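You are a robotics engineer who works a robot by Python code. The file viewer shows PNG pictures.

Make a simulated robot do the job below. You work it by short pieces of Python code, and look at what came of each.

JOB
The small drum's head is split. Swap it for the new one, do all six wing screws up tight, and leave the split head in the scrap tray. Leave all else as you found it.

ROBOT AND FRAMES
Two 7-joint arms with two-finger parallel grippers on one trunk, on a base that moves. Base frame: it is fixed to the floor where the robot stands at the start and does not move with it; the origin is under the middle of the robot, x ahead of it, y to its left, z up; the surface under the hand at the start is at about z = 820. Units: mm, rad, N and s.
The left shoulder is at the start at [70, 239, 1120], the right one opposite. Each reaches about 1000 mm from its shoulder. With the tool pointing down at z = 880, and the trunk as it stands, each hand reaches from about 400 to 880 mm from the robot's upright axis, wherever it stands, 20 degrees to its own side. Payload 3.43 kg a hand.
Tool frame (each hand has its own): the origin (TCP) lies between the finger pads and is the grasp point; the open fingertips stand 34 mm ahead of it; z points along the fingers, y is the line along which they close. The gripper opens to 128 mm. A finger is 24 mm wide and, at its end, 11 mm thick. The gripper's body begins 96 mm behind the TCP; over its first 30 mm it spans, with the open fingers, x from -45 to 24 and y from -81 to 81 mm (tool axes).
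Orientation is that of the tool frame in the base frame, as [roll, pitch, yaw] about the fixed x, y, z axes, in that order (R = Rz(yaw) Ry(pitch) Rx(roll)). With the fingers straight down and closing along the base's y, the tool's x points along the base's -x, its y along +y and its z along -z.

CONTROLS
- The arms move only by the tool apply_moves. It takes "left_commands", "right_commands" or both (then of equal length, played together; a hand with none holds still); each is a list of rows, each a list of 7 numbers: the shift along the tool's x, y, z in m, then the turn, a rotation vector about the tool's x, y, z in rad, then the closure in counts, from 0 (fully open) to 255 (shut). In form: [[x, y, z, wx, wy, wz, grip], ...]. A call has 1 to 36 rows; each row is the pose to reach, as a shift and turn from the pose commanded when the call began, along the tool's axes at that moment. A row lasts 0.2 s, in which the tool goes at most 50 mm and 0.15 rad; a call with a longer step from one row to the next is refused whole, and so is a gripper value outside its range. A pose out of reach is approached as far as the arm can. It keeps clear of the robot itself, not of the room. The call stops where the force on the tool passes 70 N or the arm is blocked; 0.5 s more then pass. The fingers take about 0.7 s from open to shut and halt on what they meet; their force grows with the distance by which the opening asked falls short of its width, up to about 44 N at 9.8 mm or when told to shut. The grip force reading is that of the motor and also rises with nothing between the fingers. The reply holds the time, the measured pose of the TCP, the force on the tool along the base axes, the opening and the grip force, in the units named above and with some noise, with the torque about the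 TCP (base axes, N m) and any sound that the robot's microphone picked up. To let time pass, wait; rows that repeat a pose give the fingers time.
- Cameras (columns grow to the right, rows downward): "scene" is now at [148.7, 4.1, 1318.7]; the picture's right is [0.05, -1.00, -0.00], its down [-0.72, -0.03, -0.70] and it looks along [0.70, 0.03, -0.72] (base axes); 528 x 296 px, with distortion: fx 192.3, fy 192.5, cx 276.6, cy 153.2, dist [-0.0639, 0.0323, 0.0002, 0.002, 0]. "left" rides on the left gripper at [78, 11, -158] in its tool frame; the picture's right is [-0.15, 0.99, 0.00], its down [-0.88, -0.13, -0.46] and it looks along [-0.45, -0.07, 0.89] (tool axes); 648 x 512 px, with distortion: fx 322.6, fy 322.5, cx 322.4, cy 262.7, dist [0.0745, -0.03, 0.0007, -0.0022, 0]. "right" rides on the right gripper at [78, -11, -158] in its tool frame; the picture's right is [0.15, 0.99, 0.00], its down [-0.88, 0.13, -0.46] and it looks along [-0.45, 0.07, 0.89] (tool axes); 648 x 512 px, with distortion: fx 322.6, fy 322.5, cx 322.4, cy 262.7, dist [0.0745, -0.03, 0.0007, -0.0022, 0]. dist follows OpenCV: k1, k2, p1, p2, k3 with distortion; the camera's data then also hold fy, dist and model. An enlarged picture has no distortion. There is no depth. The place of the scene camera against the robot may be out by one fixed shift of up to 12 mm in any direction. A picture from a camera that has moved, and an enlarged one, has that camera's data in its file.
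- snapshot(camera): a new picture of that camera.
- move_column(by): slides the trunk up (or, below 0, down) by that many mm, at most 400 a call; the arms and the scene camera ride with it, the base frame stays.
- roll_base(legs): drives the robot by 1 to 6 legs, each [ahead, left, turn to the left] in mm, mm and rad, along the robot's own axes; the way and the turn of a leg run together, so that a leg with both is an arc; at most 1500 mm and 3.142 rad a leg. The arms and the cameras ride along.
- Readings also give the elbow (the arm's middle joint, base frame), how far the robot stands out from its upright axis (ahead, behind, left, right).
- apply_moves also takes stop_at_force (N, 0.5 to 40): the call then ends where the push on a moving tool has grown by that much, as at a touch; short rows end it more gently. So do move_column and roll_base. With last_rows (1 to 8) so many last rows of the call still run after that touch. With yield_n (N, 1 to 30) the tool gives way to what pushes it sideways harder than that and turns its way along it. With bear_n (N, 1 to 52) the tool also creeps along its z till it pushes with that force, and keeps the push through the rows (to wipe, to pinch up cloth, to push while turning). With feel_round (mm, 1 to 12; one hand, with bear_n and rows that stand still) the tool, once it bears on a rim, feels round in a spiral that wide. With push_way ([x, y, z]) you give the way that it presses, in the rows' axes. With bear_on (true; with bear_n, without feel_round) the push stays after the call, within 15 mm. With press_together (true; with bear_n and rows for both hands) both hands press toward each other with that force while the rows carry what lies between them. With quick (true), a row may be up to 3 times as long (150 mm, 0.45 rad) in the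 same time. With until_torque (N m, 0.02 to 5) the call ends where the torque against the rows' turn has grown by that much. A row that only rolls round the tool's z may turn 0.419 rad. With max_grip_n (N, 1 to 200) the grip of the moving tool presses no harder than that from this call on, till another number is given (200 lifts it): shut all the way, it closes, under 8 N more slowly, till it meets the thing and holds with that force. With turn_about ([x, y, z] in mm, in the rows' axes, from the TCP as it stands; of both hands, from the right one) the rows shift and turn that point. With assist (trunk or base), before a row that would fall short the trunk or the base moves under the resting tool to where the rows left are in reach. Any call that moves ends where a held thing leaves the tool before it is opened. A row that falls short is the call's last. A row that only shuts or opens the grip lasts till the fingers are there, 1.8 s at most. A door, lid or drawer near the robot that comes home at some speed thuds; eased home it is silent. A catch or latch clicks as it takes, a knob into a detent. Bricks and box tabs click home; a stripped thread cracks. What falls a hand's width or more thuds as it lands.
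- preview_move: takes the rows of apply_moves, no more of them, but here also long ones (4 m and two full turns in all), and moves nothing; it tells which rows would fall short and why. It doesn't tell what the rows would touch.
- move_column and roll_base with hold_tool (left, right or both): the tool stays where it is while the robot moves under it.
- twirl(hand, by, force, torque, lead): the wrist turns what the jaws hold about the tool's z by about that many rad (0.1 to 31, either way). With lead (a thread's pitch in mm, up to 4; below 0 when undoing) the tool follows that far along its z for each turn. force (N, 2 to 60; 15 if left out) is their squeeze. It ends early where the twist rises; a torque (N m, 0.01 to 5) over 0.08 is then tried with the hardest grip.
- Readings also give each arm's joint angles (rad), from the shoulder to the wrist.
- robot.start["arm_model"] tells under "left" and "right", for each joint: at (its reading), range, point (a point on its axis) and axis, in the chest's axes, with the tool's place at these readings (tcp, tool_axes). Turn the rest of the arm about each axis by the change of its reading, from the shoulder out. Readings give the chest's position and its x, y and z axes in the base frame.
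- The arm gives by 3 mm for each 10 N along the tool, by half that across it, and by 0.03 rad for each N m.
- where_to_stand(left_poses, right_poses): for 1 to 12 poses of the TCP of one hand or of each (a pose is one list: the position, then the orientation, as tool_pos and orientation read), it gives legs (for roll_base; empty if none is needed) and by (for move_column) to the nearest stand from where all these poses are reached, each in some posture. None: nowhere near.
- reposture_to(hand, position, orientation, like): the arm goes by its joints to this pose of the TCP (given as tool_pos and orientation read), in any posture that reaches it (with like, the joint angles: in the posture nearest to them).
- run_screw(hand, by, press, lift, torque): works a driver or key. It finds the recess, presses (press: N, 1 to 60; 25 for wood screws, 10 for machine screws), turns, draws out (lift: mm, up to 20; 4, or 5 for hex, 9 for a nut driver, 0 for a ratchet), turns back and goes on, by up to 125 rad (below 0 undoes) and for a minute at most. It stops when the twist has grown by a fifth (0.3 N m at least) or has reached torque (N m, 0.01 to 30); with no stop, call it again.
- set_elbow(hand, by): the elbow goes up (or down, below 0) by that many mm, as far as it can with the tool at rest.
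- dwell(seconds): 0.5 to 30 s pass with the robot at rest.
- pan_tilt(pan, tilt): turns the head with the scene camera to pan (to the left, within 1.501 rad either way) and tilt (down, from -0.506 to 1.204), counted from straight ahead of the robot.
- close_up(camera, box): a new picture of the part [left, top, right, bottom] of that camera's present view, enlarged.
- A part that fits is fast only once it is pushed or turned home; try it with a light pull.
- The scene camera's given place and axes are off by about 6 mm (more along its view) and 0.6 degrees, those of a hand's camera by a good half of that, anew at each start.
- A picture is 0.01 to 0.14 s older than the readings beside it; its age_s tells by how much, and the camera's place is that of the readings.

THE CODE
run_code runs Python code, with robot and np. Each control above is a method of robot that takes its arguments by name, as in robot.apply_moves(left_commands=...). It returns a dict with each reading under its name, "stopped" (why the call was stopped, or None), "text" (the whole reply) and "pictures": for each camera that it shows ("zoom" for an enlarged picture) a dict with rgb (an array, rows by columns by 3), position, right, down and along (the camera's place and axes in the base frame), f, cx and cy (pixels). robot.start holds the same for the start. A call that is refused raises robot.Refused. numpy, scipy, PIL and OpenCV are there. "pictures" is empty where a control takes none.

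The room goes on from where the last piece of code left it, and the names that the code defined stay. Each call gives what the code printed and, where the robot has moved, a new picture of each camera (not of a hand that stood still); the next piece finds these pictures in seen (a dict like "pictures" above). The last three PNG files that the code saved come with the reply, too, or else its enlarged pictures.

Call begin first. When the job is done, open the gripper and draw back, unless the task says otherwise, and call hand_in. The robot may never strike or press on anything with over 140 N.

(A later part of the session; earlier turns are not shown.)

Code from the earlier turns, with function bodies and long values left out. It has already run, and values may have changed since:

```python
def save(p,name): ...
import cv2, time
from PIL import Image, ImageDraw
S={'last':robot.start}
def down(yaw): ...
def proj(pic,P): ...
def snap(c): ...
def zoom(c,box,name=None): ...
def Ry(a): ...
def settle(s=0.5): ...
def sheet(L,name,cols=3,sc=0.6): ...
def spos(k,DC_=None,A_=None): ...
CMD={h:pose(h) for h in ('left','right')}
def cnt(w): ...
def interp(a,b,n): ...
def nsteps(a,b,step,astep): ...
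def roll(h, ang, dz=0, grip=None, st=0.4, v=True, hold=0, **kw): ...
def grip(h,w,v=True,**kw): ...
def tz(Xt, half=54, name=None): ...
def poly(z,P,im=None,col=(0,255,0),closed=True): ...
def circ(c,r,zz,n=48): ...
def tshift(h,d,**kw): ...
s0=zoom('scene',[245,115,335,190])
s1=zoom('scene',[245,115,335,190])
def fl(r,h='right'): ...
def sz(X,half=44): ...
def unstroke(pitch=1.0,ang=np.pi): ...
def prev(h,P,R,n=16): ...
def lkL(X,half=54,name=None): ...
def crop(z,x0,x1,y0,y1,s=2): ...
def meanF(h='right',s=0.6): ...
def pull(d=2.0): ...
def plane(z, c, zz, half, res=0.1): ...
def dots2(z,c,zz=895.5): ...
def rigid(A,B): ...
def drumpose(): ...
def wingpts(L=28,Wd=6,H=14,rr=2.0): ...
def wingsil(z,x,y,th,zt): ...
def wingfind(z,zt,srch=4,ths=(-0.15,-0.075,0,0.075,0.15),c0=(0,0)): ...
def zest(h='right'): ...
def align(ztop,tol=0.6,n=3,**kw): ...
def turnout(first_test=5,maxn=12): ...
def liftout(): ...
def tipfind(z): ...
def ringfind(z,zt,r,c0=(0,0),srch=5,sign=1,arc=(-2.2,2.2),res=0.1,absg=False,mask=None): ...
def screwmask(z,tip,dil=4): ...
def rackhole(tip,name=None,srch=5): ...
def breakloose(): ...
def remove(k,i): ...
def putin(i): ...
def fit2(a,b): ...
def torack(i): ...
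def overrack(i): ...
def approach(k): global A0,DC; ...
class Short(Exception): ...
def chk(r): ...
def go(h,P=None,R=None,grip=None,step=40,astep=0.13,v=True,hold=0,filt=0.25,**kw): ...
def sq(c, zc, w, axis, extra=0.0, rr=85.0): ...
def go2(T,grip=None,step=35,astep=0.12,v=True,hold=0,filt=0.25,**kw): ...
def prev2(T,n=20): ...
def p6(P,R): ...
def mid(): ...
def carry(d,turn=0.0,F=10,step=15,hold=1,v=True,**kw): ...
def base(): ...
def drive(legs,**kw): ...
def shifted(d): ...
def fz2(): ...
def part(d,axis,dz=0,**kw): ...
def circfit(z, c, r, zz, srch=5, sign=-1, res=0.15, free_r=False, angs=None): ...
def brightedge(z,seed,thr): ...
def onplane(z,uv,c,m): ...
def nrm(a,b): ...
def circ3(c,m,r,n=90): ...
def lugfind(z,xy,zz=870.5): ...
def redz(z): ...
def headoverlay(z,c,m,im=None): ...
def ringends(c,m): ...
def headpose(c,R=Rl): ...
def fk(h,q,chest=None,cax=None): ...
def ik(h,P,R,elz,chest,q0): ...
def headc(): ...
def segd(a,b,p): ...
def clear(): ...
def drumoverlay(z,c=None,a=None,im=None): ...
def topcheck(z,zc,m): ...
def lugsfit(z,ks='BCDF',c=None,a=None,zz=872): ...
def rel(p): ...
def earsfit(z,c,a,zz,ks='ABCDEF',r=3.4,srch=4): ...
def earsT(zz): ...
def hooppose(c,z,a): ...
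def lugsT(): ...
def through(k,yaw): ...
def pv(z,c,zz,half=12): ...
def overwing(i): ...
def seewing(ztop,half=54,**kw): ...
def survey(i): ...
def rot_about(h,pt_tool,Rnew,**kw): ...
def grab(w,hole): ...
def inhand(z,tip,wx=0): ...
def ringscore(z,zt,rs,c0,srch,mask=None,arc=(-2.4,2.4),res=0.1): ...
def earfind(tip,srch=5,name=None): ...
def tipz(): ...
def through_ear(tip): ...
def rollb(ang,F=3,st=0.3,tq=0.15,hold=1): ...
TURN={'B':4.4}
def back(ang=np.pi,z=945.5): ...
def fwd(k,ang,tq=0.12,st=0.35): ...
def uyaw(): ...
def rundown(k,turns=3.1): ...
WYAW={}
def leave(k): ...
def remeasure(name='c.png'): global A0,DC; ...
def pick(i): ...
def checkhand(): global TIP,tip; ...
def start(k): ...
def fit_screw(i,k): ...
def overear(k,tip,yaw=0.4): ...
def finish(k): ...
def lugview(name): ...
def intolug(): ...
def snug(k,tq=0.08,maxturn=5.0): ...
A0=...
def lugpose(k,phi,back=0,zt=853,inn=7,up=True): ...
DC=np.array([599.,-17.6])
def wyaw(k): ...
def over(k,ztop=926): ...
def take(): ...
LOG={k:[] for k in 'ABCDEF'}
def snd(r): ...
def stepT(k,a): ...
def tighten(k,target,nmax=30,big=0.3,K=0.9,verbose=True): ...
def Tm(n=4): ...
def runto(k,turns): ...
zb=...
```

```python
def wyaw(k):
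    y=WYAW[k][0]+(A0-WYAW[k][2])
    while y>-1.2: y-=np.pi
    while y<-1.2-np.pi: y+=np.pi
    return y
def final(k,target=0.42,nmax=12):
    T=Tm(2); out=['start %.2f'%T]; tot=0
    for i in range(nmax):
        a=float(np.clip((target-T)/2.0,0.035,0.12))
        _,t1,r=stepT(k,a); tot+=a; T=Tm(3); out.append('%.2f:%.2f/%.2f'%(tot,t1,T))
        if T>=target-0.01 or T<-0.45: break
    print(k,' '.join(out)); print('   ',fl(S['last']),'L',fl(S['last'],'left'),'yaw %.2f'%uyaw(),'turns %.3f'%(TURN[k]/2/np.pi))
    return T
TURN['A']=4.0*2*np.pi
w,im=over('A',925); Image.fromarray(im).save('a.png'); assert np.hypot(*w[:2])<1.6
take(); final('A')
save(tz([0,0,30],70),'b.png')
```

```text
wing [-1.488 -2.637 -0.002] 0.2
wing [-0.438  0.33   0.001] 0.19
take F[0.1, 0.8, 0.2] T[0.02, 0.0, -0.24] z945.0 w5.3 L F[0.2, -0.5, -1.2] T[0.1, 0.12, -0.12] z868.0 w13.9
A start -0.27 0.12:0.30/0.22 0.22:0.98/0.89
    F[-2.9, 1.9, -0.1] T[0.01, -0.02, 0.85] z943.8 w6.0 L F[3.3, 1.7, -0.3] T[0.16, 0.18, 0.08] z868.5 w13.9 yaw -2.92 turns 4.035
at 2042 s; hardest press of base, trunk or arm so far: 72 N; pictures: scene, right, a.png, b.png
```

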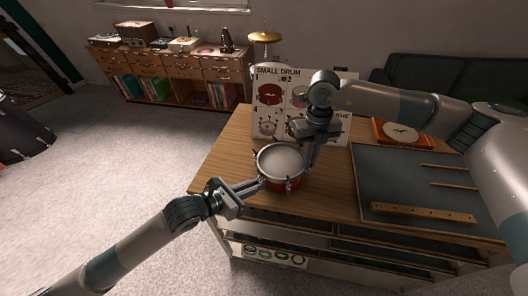

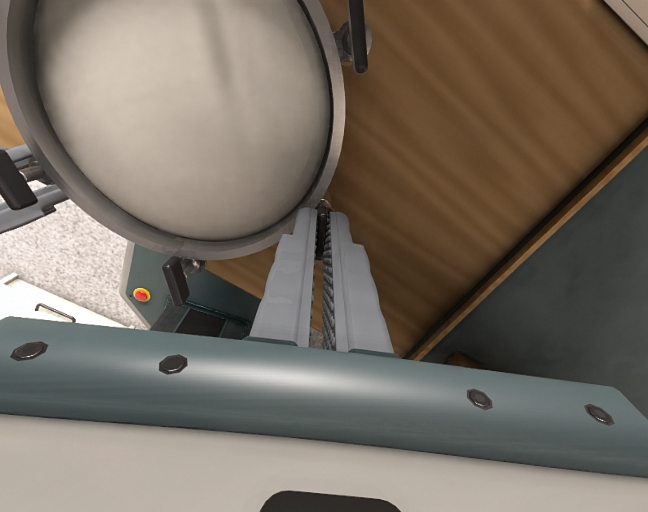

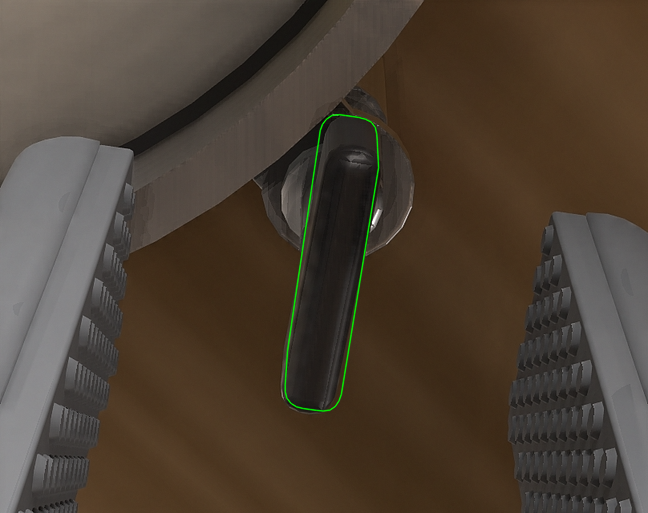

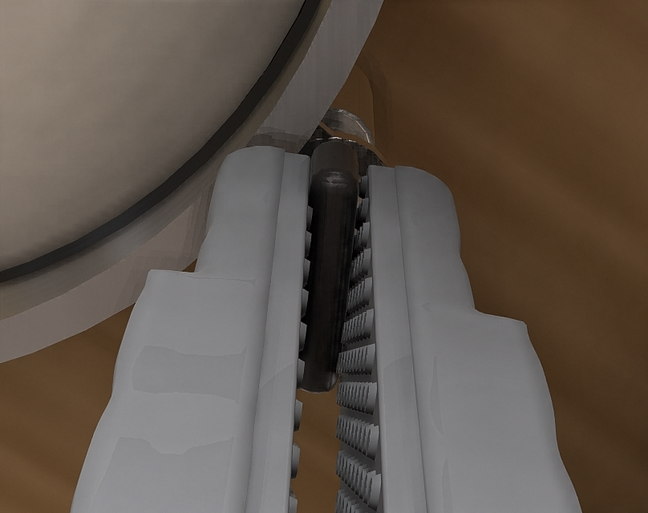

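```python
print(S['last']['text'][:300]); print(Tm(2))
r=roll('right',-0.12,v=False); print(Tm(3), fl(S['last']))
grip('right',40,v=False); tshift('right',[0,0,-17],step=6,v=False); settle()
w,s,im=seewing(925); print(w,s,uyaw()); Image.fromarray(im).save('a.png')
WYAW['A']=(uyaw(),None,A0)
print(fl(S['last'],'left'))
```

```text
clock: 2041.5
left_tool_pos: [514.7, 70.9, 868.5]
left_orientation: [-3.14, -1.15, -0.816]
left_contact_force: [3.3, 1.7, -0.3]
left_mean force: [3.19, 1.52, -0.27]
left_torque: [0.16, 0.18, 0.08]
left_grip_width: 13.9
left_gripper_force: 27.4
left_joint angles: [0.241, 0.667, -0.731, 2.321, -2.724,
0.88
-0.18333333333333335 F[2.0, -2.3, 0.0] T[-0.09, -0.04, -0.17] z944.7 w5.5
[-0.424  1.617  0.011] 0.19045580912981228 -2.795479109512539
F[1.1, -1.7, -0.4] T[0.03, 0.07, -0.01] z869.1 w13.9
at 2048 s; hardest press of base, trunk or arm so far: 72 N; pictures: scene, right, a.png
```

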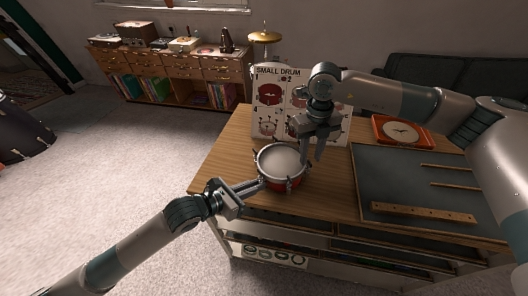

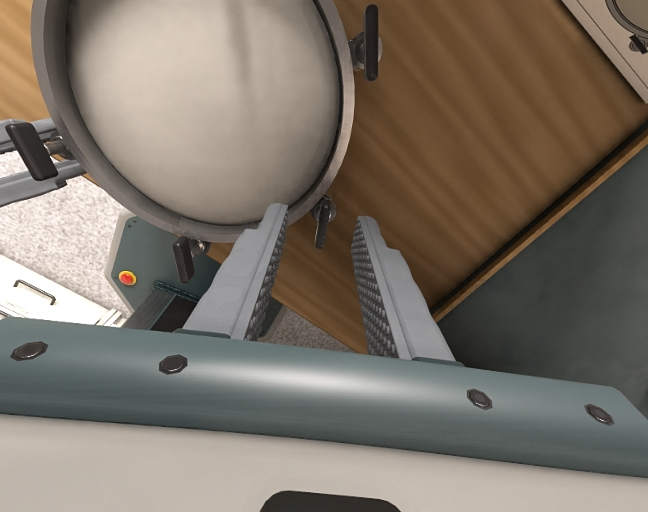

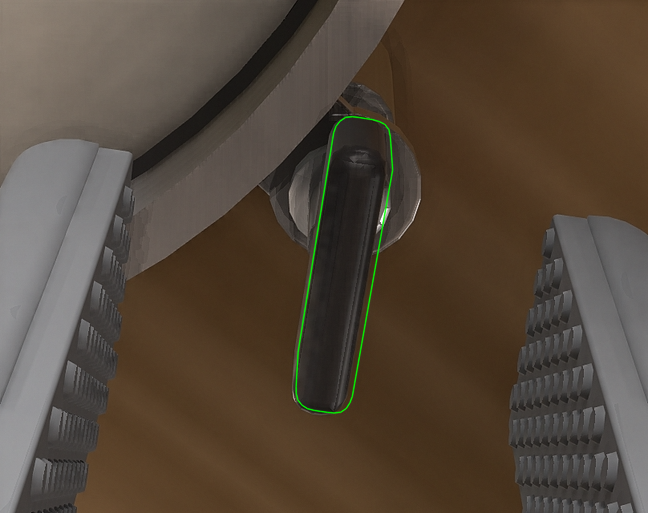

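```python
def final(k,target=0.44,nmax=22):
    T=Tm(2); out=['start %.2f'%T]; tot=0
    for i in range(nmax):
        a=0.05 if T<0.25 else 0.025
        _,t1,r=stepT(k,a); tot+=a; T=0.5*(Tm(2)+r['right_torque'][2]); out.append('%.3f:%.2f/%.2f'%(tot,t1,T))
        if T>=target or T<-0.45: break
    print(k,' '.join(out)); print('   ',fl(S['last']),'L',fl(S['last'],'left'),'yaw %.2f'%uyaw(),'turns %.3f'%(TURN[k]/2/np.pi))
    return T
w,im=over('D',925); assert np.hypot(*w[:2])<1.6
take(); T=final('D'); leave('D')
```

```text
wing [ 0.181  1.556 -0.008] 0.24
wing [-0.059 -0.06   0.01 ] 0.25
take F[1.1, 0.0, 2.1] T[-0.02, 0.0, -0.1] z946.0 w4.6 L F[0.6, -1.4, -0.9] T[-0.23, -0.21, 0.0] z869.2 w13.9
D start -0.10 0.050:0.16/0.12 0.100:0.18/0.17 0.150:0.25/0.25 0.175:0.24/0.26 0.200:0.29/0.27 0.225:0.28/0.30 0.250:0.29/0.30 0.275:0.31/0.28 0.300:0.29/0.31 0.325:0.33/0.30 0.350:0.59/0.54
    F[1.9, -3.4, 3.2] T[-0.01, -0.03, 0.55] z946.1 w4.5 L F[0.9, 1.8, 0.2] T[0.0, 0.03, -0.06] z868.8 w13.9 yaw -2.86 turns 4.015
at 2083 s; hardest press of base, trunk or arm so far: 72 N; pictures: scene, right, 2480_zoom.png, 2483_zoom.png
```

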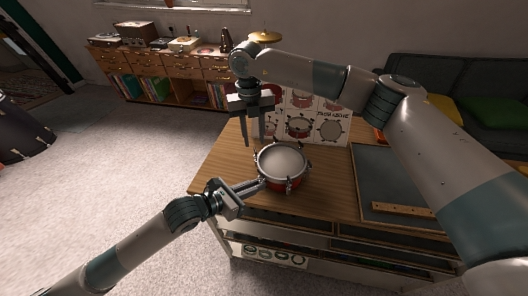

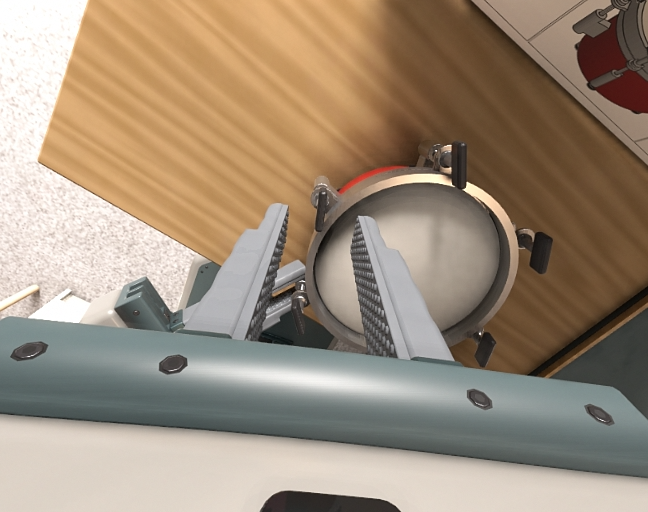

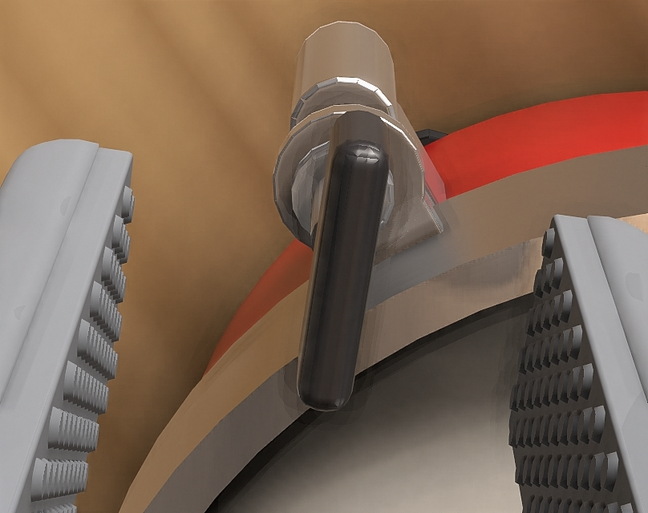

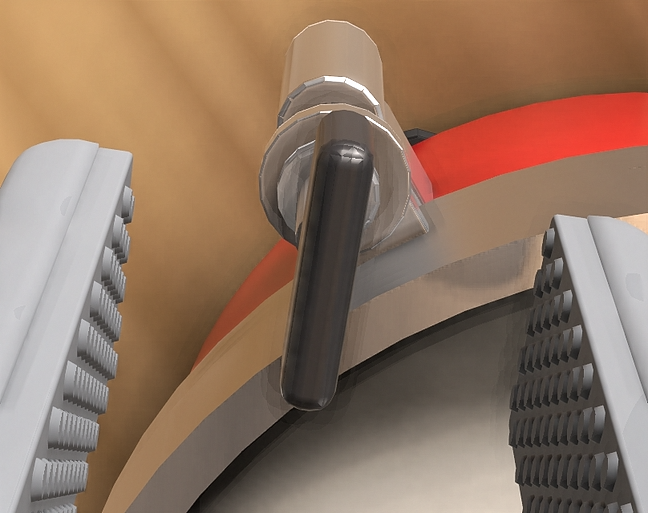

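```python
FT={}
for k in 'BEFC':
    w,im=over(k,925); assert np.hypot(*w[:2])<1.8
    take(); FT[k]=final(k); leave(k)
    assert FT[k]>0.43
Image.fromarray(im).save('a.png')
```

```text
wing [ 0.168 -3.383 -0.001] 0.23
wing [-0.275 -0.369 -0.003] 0.19
take F[0.3, -1.7, -0.6] T[-0.07, -0.01, -0.04] z944.8 w5.4 L F[0.6, 1.0, -0.1] T[0.09, 0.17, -0.03] z868.8 w13.9
B start -0.05 0.050:0.32/0.26 0.075:0.25/0.21 0.125:0.28/0.27 0.150:0.28/0.29 0.175:0.41/0.31 0.200:0.65/0.57
    F[-3.9, -0.8, -0.4] T[-0.01, 0.0, 0.54] z945.1 w5.4 L F[1.9, 2.8, -1.3] T[0.04, 0.09, 0.07] z868.7 w13.9 yaw -2.87 turns 4.021
wing [-3.186  2.668 -0.017] 0.16
wing [-1.715 -0.077  0.03 ] 0.26
wing [-0.056 -0.644  0.004] 0.27
take F[0.0, 0.8, -0.1] T[0.03, -0.04, 0.0] z945.7 w5.3 L F[1.8, 0.1, 0.0] T[-0.21, -0.26, 0.01] z868.1 w13.9
E start -0.06 0.050:0.16/0.14 0.100:0.18/0.16 0.150:0.22/0.23 0.200:0.25/0.25 0.225:0.29/0.26 0.250:0.30/0.30 0.275:0.30/0.29 0.300:0.33/0.28 0.325:0.35/0.30 0.350:0.46/0.48
    F[-4.2, 0.0, 2.1] T[-0.03, 0.13, 0.45] z945.6 w5.5 L F[2.0, 2.1, 0.5] T[0.27, 0.22, 0.08] z868.1 w13.9 yaw -2.86 turns 4.011
wing [-4.13  -0.982  0.002] 0.2
wing [-2.248 -0.553  0.005] 0.27
wing [-0.249  0.309  0.002] 0.25
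take F[0.3, -2.9, 0.0] T[-0.01, -0.06, -0.05] z943.5 w5.3 L F[0.1, 2.2, -0.1] T[0.14, 0.19, 0.04] z868.2 w13.9
F start 0.01 0.050:0.23/0.21 0.100:0.25/0.21 0.150:0.26/0.24 0.200:0.29/0.28 0.225:0.27/0.27 0.250:0.29/0.30 0.275:0.30/0.28 0.300:0.54/0.53
    F[-0.4, -2.4, -0.9] T[-0.03, -0.03, 0.54] z943.5 w5.4 L F[0.3, 2.7, 0.0] T[0.2, 0.25, 0.03] z868.2 w13.9 yaw -2.88 turns 4.019
wing [ 0.219 -0.621  0.011] 0.25
wing [ 0.291 -0.676  0.002] 0.26
wing [-0.514 -0.013 -0.001] 0.25
take F[1.9, -0.4, 0.3] T[0.0, -0.04, -0.04] z945.2 w5.0 L F[0.1, -0.3, 0.8] T[-0.28, -0.2, -0.02] z868.2 w13.9
C start -0.01 0.050:0.20/0.10 0.100:0.22/0.22 0.150:0.22/0.19 0.200:0.27/0.26 0.225:0.30/0.23 0.275:0.29/0.28 0.300:0.24/0.29 0.325:0.32/0.32 0.350:0.42/0.35 0.375:0.60/0.53
    F[1.2, 1.4, 0.6] T[-0.04, 0.03, 0.47] z945.2 w5.4 L F[1.9, 0.9, 1.3] T[0.13, 0.18, 0.02] z868.2 w13.9 yaw -2.90 turns 4.019
at 2200 s; hardest press of base, trunk or arm so far: 72 N; pictures: scene, right, a.png
```

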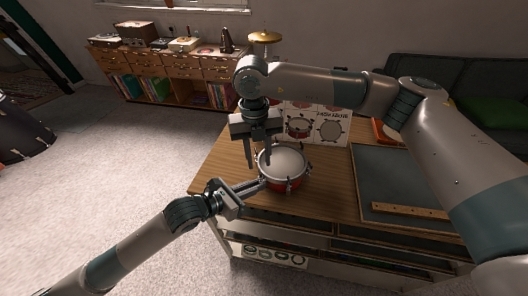

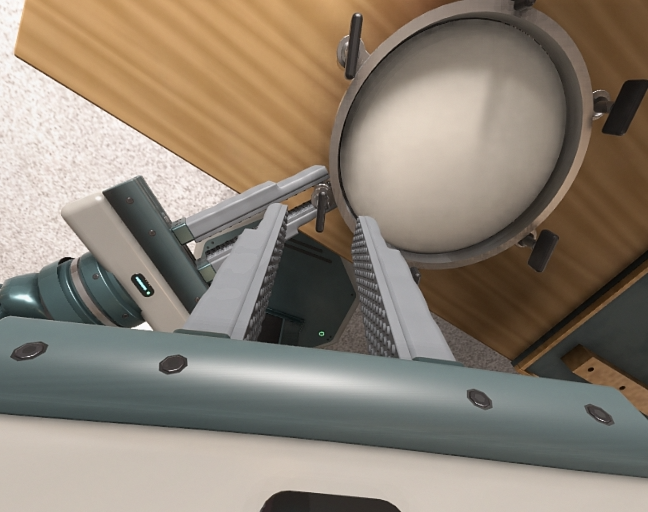

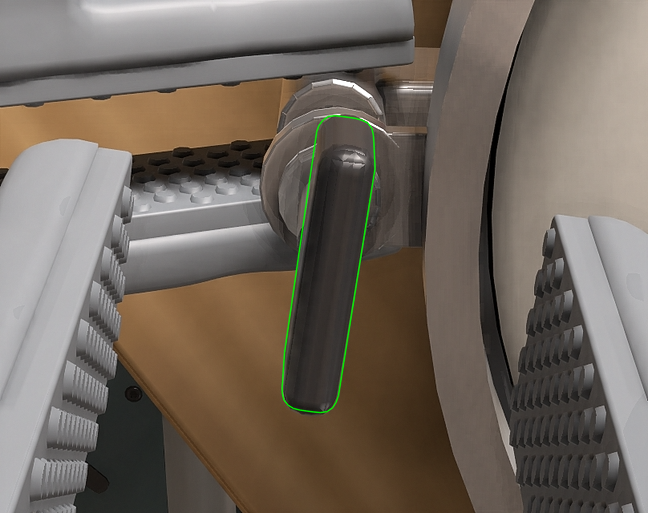

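```python
def check(k):
    T=Tm(2); out=['start %.2f'%T]; tot=0
    for i in range(14):
        if T>=0.42: break
        a=0.03 if T<0.1 else 0.018
        _,t1,r=stepT(k,a); tot+=a; T=0.5*(Tm(2)+r['right_torque'][2]); out.append('%.3f:%.2f/%.2f'%(tot,t1,T))
    print(k,' '.join(out),'yaw %.3f'%uyaw()); return T
for k in 'AD':
    w,im=over(k,925); assert np.hypot(*w[:2])<1.8
    take(); FT[k]=check(k); leave(k)
Image.fromarray(im).save('a.png')
```

```text
wing [-4.185 -1.815  0.032] 0.15
wing [-3.752 -1.173  0.006] 0.21
wing [-0.471  1.545  0.001] 0.17
take F[-0.6, 0.7, 0.4] T[-0.03, -0.02, -0.13] z945.4 w5.1 L F[0.8, -2.1, 0.4] T[-0.2, -0.19, 0.02] z868.0 w13.9
A start -0.15 0.030:0.19/0.17 0.048:0.36/0.37 0.066:0.52/0.48 yaw -2.893
wing [-1.019  3.925 -0.031] 0.24
wing [ 0.549 -0.083  0.006] 0.25
take F[-0.9, 0.7, 0.2] T[0.01, 0.01, -0.11] z945.3 w5.2 L F[-1.2, 0.1, -0.7] T[0.18, 0.22, 0.02] z868.8 w13.9
D start -0.12 0.030:0.11/0.12 0.048:0.22/0.23 0.066:0.44/0.46 yaw -2.905
at 2236 s; hardest press of base, trunk or arm so far: 72 N; pictures: scene, right, a.png
```

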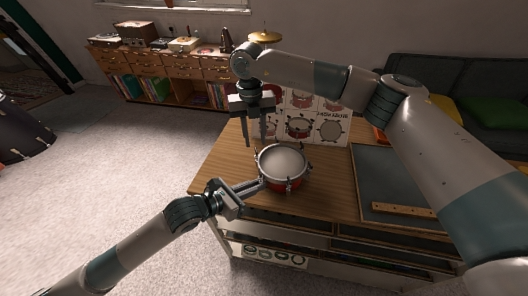

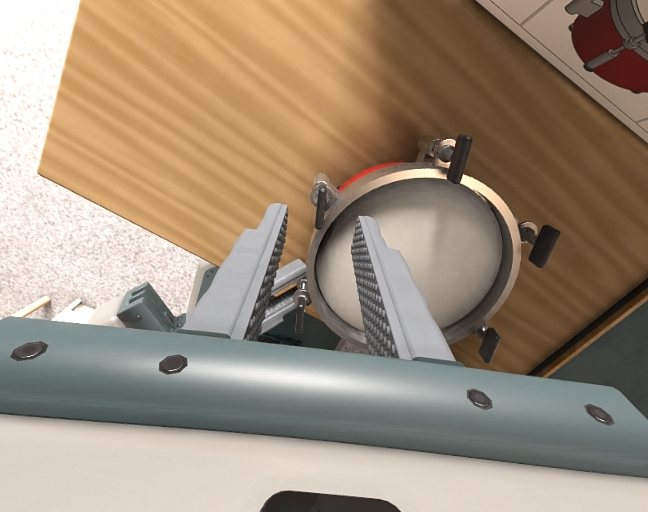

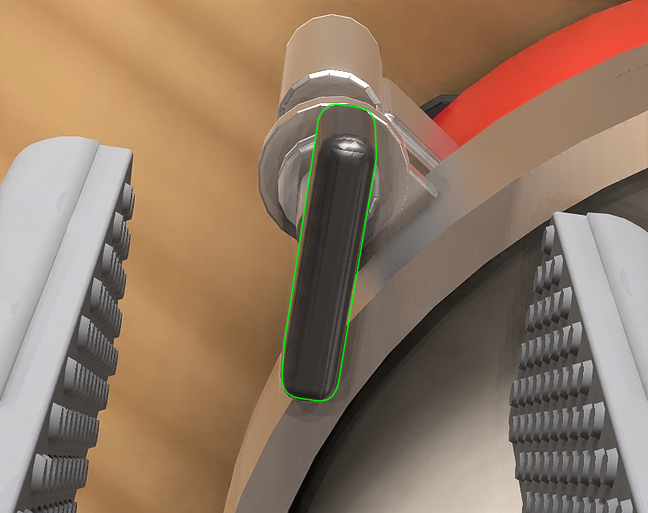

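```python
p=CMD['right'][0]; go('right',[p[0],p[1],1015],step=15,v=False)
go('right',[DC[0]+5,DC[1],1020],down(-1.6),v=False)
grip('left',40); print(meanF('left'))
tshift('left',[0,0,-20],step=5); tshift('left',[0,0,-60],step=15)
z=remeasure('a.png')
save(lkL([*DC,880],110),'b.png')
sheet([lkL([*spos(k),897],30) for k in 'BCD'],'c.png',cols=3,sc=0.7)
```

```text
left stop: None t 2240.8 pos [513.9, 71.0, 868.2] ori [3.134, -1.152, -0.809] F [0.4, -0.5, -0.7] T [0.0, 0.04, -0.01] w 39.7 gf 0.1
(array([-0.2, -0.1, -1.1]), array([ 0.02,  0.01, -0.03]))
left stop: None t 2242.6 pos [502.8, 83.7, 876.3] ori [3.134, -1.152, -0.807] F [0.1, 0.6, 0.3] T [-0.01, 0.02, -0.04] w 39.7 gf 0.0
left stop: None t 2244.0 pos [465.9, 124.0, 901.2] ori [3.134, -1.152, -0.807] F [-0.1, -0.1, 0.7] T [0.0, 0.0, 0.02] w 39.7 gf 0.1
drum [601.251 -17.313] 14.827383315304068 [2.5 2.1 0.2 2.1 3.7 2.2]
at 2248 s; hardest press of base, trunk or arm so far: 72 N; pictures: scene, right, left, a.png, b.png, c.png
```

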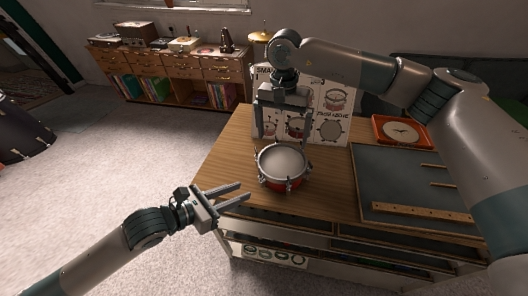

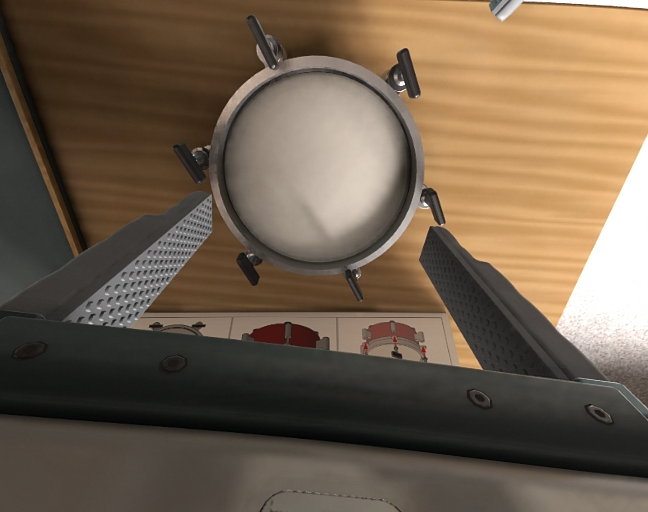

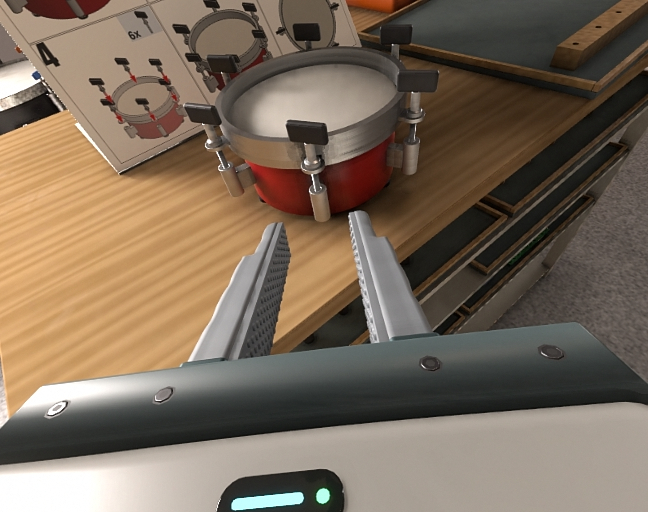

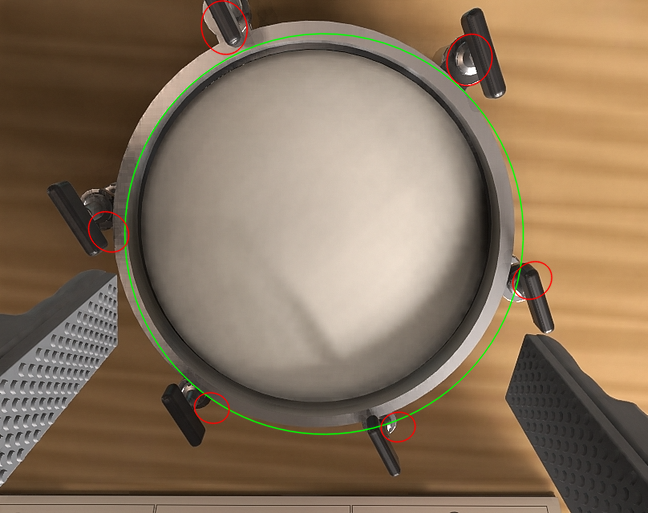

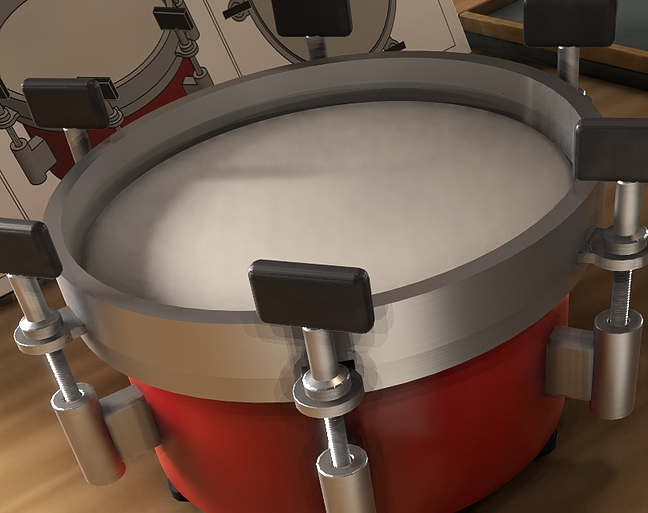

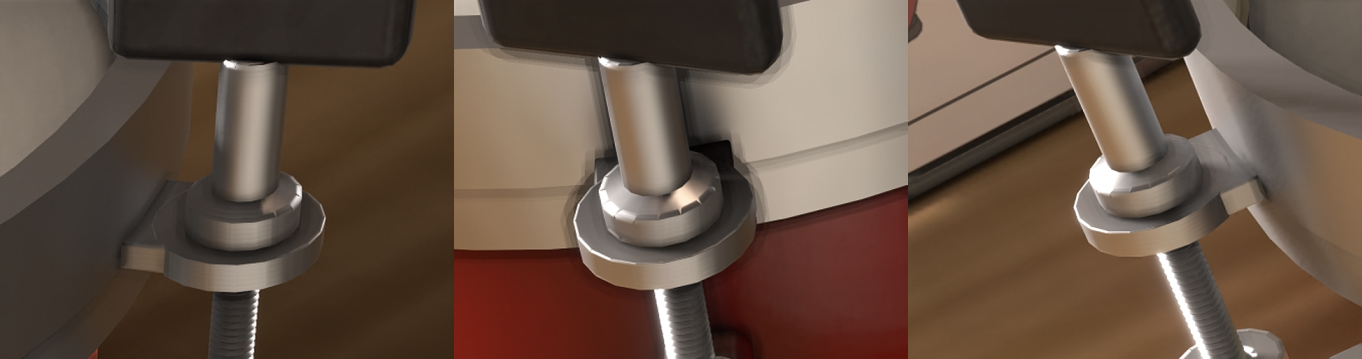

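```python
c,s=ringscore(z,905,[(85.5,1.0),(78.3,1.0)],DC,14,arc=(-3.1,3.1),res=0.3); DC=c
best=max((sum(ringscore(z,893,[(8.8,1.0)],spos(k,c,np.radians(a)),1.0,arc=(-3.1,3.1),res=0.2)[1] for k in 'ABCDEF'),a) for a in np.arange(6,17,1.0))
A0=np.radians(best[1]); print('drum',DC,best,'shift',np.linalg.norm(DC-[597.8,-16.9]))
print({k:robot.start[k] for k in robot.start if k in('left_tool_pos','right_tool_pos','left_orientation','right_orientation','chest position','head pan, tilt','robot x, y, heading')})
p,R=CMD['left']; go('left',p+[-10,30,110],step=25,grip=0)
go('right',[600,-60,1080],step=25)
print(prev('right',[470,-230,1080],down(-0.3)))
go('right',[470,-230,1080],down(-0.3),step=25)
go('left',[450,230,1060],down(1.2)@Ry(0.3),step=25)
settle()
s0=robot.start['pictures']['scene']; s1=snap('scene')
Image.fromarray(np.vstack([cv2.resize(s0['rgb'],None,fx=2,fy=2,interpolation=cv2.INTER_CUBIC),cv2.resize(s1['rgb'],None,fx=2,fy=2,interpolation=cv2.INTER_CUBIC)])).save('a.png')
print(s0['position'],s1['position'])
```

```text
drum [596.451 -20.913] (np.float64(1.3555237481268012), np.float64(12.0)) shift 4.233626977525939
{'left_tool_pos': [498.3, 156.7, 1071.2], 'left_orientation': [3.141, 0.0, 3.141], 'right_tool_pos': [481.4, -200.5, 1048.2], 'right_orientation': [3.14, -0.002, -3.14], 'robot x, y, heading': [0.6, -1.3, -0.002], 'chest position': [4.0, -0.6, 1118.3], 'head pan, tilt': [0.047, 0.796]}
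left stop: None t 2248.4 pos [465.3, 126.2, 912.5] ori [3.14, -1.155, -0.814] F [-0.3, 0.2, 0.1] T [0.02, 0.01, 0.0] w 127.5 gf 0.1
Traceback (most recent call last):
  File "code167", line 5, in <module>
    p,R=CMD['left']; go('left',p+[-10,30,110],step=25,grip=0)
                     ~~^^^^^^^^^^^^^^^^^^^^^^^^^^^^^^^^^^^^^^
  File "code64", line 15, in go
    if sh: raise Short(sh)
           ^^^^^^^^^^^^^^^
Short: left hand out of reach, approached as far as the arm can: row 1 (row 1: joint 4 at its end (1 is at the shoulder); short by 9.0 mm and 0.0 rad)
at 2248 s; hardest press of base, trunk or arm so far: 72 N; pictures: scene, left
```

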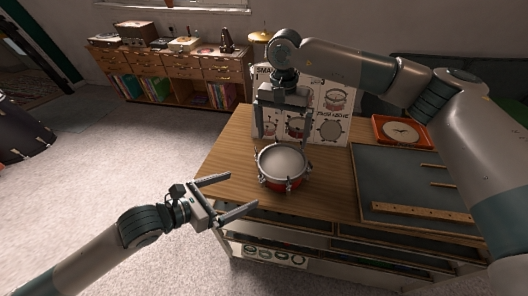

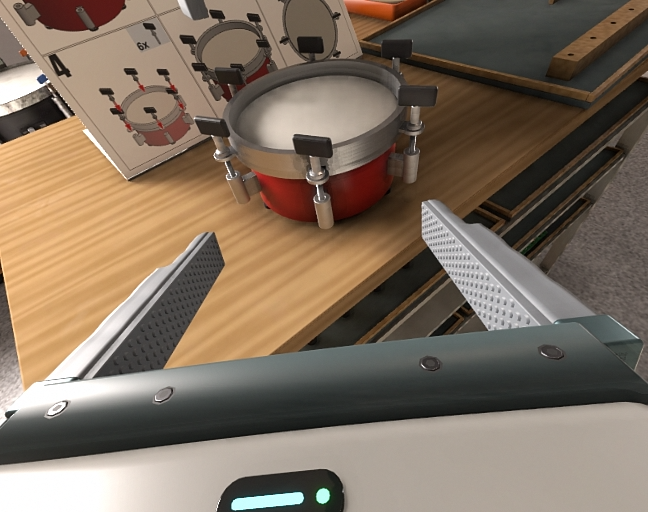

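```python
print(prev('left',[485,165,1000],down(2.0)@Ry(0.6)))
go('left',[485,165,1000],down(2.0)@Ry(0.6),step=25)
go('left',[500,220,1040],down(1.1),step=25)
go('left',[490,240,1070],down(0.3),step=25)
go('right',[600,-40,1080],step=25)
print(prev('right',[480,-230,1080],down(-0.3)))
go('right',[480,-230,1080],down(-0.3),step=25)
settle()
s0=robot.start['pictures']['scene']; s1=snap('scene')
Image.fromarray(np.vstack([cv2.resize(s0['rgb'],None,fx=2,fy=2,interpolation=cv2.INTER_CUBIC),cv2.resize(s1['rgb'],None,fx=2,fy=2,interpolation=cv2.INTER_CUBIC)])).save('a.png')
print(s0['position'],s1['position'])
```

```text
left hand would fall short: row 2, 3, 4, 5, 6 (row 2: joint 4 at its end (1 is at the shoulder); short by 7.0 mm and 0.035 rad; another posture of the arm reaches the last pose; with assist the robot looks for a place from which the rows are in reach)
left stop: None t 2248.9 pos [468.3, 128.3, 915.8] ori [-3.13, -1.138, -0.84] F [-0.1, -0.3, 0.0] T [0.0, -0.01, 0.0] w 127.5 gf 0.2
Traceback (most recent call last):
  File "code168", line 2, in <module>
    go('left',[485,165,1000],down(2.0)@Ry(0.6),step=25)
    ~~^^^^^^^^^^^^^^^^^^^^^^^^^^^^^^^^^^^^^^^^^^^^^^^^^
  File "code64", line 15, in go
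    if sh: raise Short(sh)
           ^^^^^^^^^^^^^^^
Short: left hand out of reach, approached as far as the arm can: row 1 (row 1: joint 4 at its end (1 is at the shoulder); short by 17.0 mm and 0.105 rad)
at 2249 s; hardest press of base, trunk or arm so far: 72 N; pictures: scene
```

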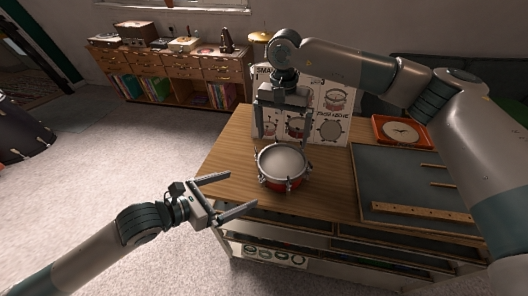

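```python
print(S['last']['left_joint angles'],S['last']['left_elbow'],S['last']['chest position'])
def safe(h,P,R,**kw):
    t=prev(h,P,R)
    if 'every row' not in t: print('NO',P,t); return False
    go(h,P,R,step=25,**kw); return True
R=CMD['left'][1]
ok=safe('left',[520,165,930],R) and safe('left',[560,210,990],R) and safe('left',[550,220,1030],down(2.0)@Ry(0.5)) and safe('left',[520,230,1050],down(1.1)) and safe('left',[495,240,1070],down(0.3))
print(ok,S['last']['left_joint angles'],S['last']['left_elbow'])
```

```text
[0.133, 0.841, -0.564, 2.517, -2.587, 0.843, 0.29] [142.7, 554.6, 912.2] [9.5, 8.8, 1203.1]
left stop: None t 2250.0 pos [518.0, 166.5, 930.2] ori [-3.132, -1.137, -0.84] F [-0.8, 0.3, 1.1] T [-0.02, 0.03, -0.03] w 127.5 gf 0.1
left stop: None t 2251.3 pos [559.0, 210.8, 989.7] ori [-3.139, -1.134, -0.834] F [0.4, 0.4, -0.1] T [0.0, -0.02, 0.03] w 127.5 gf 0.1
left stop: None t 2253.1 pos [550.7, 220.2, 1029.2] ori [3.139, -0.503, -1.141] F [-0.3, 1.1, 0.1] T [0.01, 0.03, -0.01] w 127.5 gf 0.1
left stop: None t 2255.2 pos [519.2, 230.1, 1050.9] ori [3.136, 0.0, -2.042] F [1.3, -0.5, 0.8] T [0.0, 0.02, 0.01] w 127.5 gf 0.1
left stop: None t 2257.0 pos [493.9, 239.5, 1072.0] ori [-3.14, -0.006, -2.842] F [0.3, -0.3, 0.0] T [-0.06, -0.02, -0.03] w 127.5 gf 0.1
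True [1.468, 0.812, -1.107, 2.152, -1.412, 1.932, -1.489] [392.3, 538.6, 1186.4]
at 2257 s; hardest press of base, trunk or arm so far: 72 N; pictures: scene, left
```

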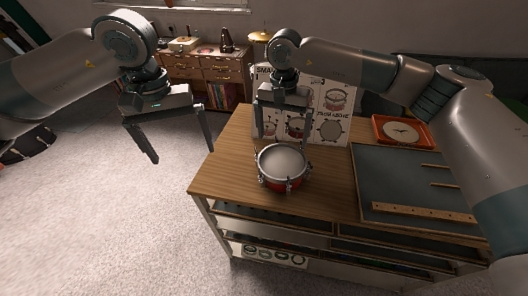

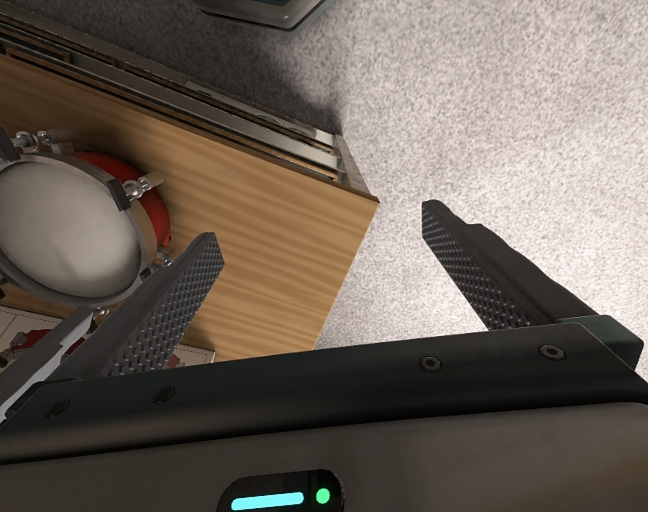

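```python
zt_=zoom('scene',[360,100,450,160])
ok=safe('right',[600,-40,1080],down(-0.3)) and safe('right',[480,-210,1080],down(-0.1))
settle()
s0=robot.start['pictures']['scene']; s1=snap('scene')
# both scene pictures laid onto the table plane, for comparison
def top(p):
    X,Y=np.meshgrid(np.arange(950,380,-1.0),np.arange(280,-800,-1.0),indexing='ij')
    uv=proj(p,np.c_[X.ravel(),Y.ravel(),np.full(X.size,822.)]).reshape(*X.shape,2).astype(np.float32)
    return cv2.remap(p['rgb'],uv[...,0],uv[...,1],cv2.INTER_CUBIC)
Image.fromarray(np.vstack([top(s0),top(s1)])).save('a.png'); save(zt_,'b.png'); save(sz([598,-20,880],40),'c.png')
print(ok,S['last']['text'])
```

```text
right stop: None t 2258.0 pos [599.6, -39.5, 1080.9] ori [3.141, 0.005, 2.843] F [0.1, 1.0, 1.0] T [0.01, 0.0, -0.01] w 127.8 gf 0.1
right stop: None t 2260.7 pos [478.6, -209.6, 1078.7] ori [3.141, 0.001, 3.04] F [0.3, -0.8, 0.3] T [-0.01, 0.02, -0.02] w 127.8 gf 0.0
True clock: 2261.2
left_tool_pos: [494.2, 238.7, 1070.7]
left_orientation: [3.141, -0.005, -2.839]
left_contact_force: [-0.5, 0.0, 1.0]
left_mean force: [0.03, -0.12, -0.28]
left_torque: [-0.01, -0.01, 0.01]
left_grip_width: 127.5
left_gripper_force: 0.0
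left_joint angles: [1.463, 0.812, -1.11, 2.152, -1.417, 1.929, -1.489]
left_elbow: [390.5, 538.4, 1185.2]
right_tool_pos: [478.6, -207.5, 1078.6]
right_orientation: [3.141, 0.001, 3.04]
right_contact_force: [-0.1, -0.3, 0.2]
right_mean force: [-0.27, 0.14, 0.06]
right_torque: [0.0, -0.01, 0.03]
right_grip_width: 127.8
right_gripper_force: 0.0
right_joint angles: [1.667, 0.831, -1.347, 2.199, -1.347, 1.766, -1.642]
right_elbow: [387.2, -525.1, 1242.8]
trunk travel left (down, up): [-684.0, 256.0]
robot x, y, heading: [7.9, 9.8, -0.003]
stands out: [538.0, 299.0, 611.0, 610.0]
chest position: [10.4, 7.2, 1205.7]
chest axes: [[1.0, 0.0006, -0.0039], [-0.0006, 1.0, 0.0], [0.0039, 0.0, 1.0]]
head pan, tilt: [-0.002, 0.799]
hardest press of base, trunk or arm so far: 72 N
stops so far: 1
at 2261 s; hardest press of base, trunk or arm so far: 72 N; pictures: scene, right, a.png, b.png, c.png
```

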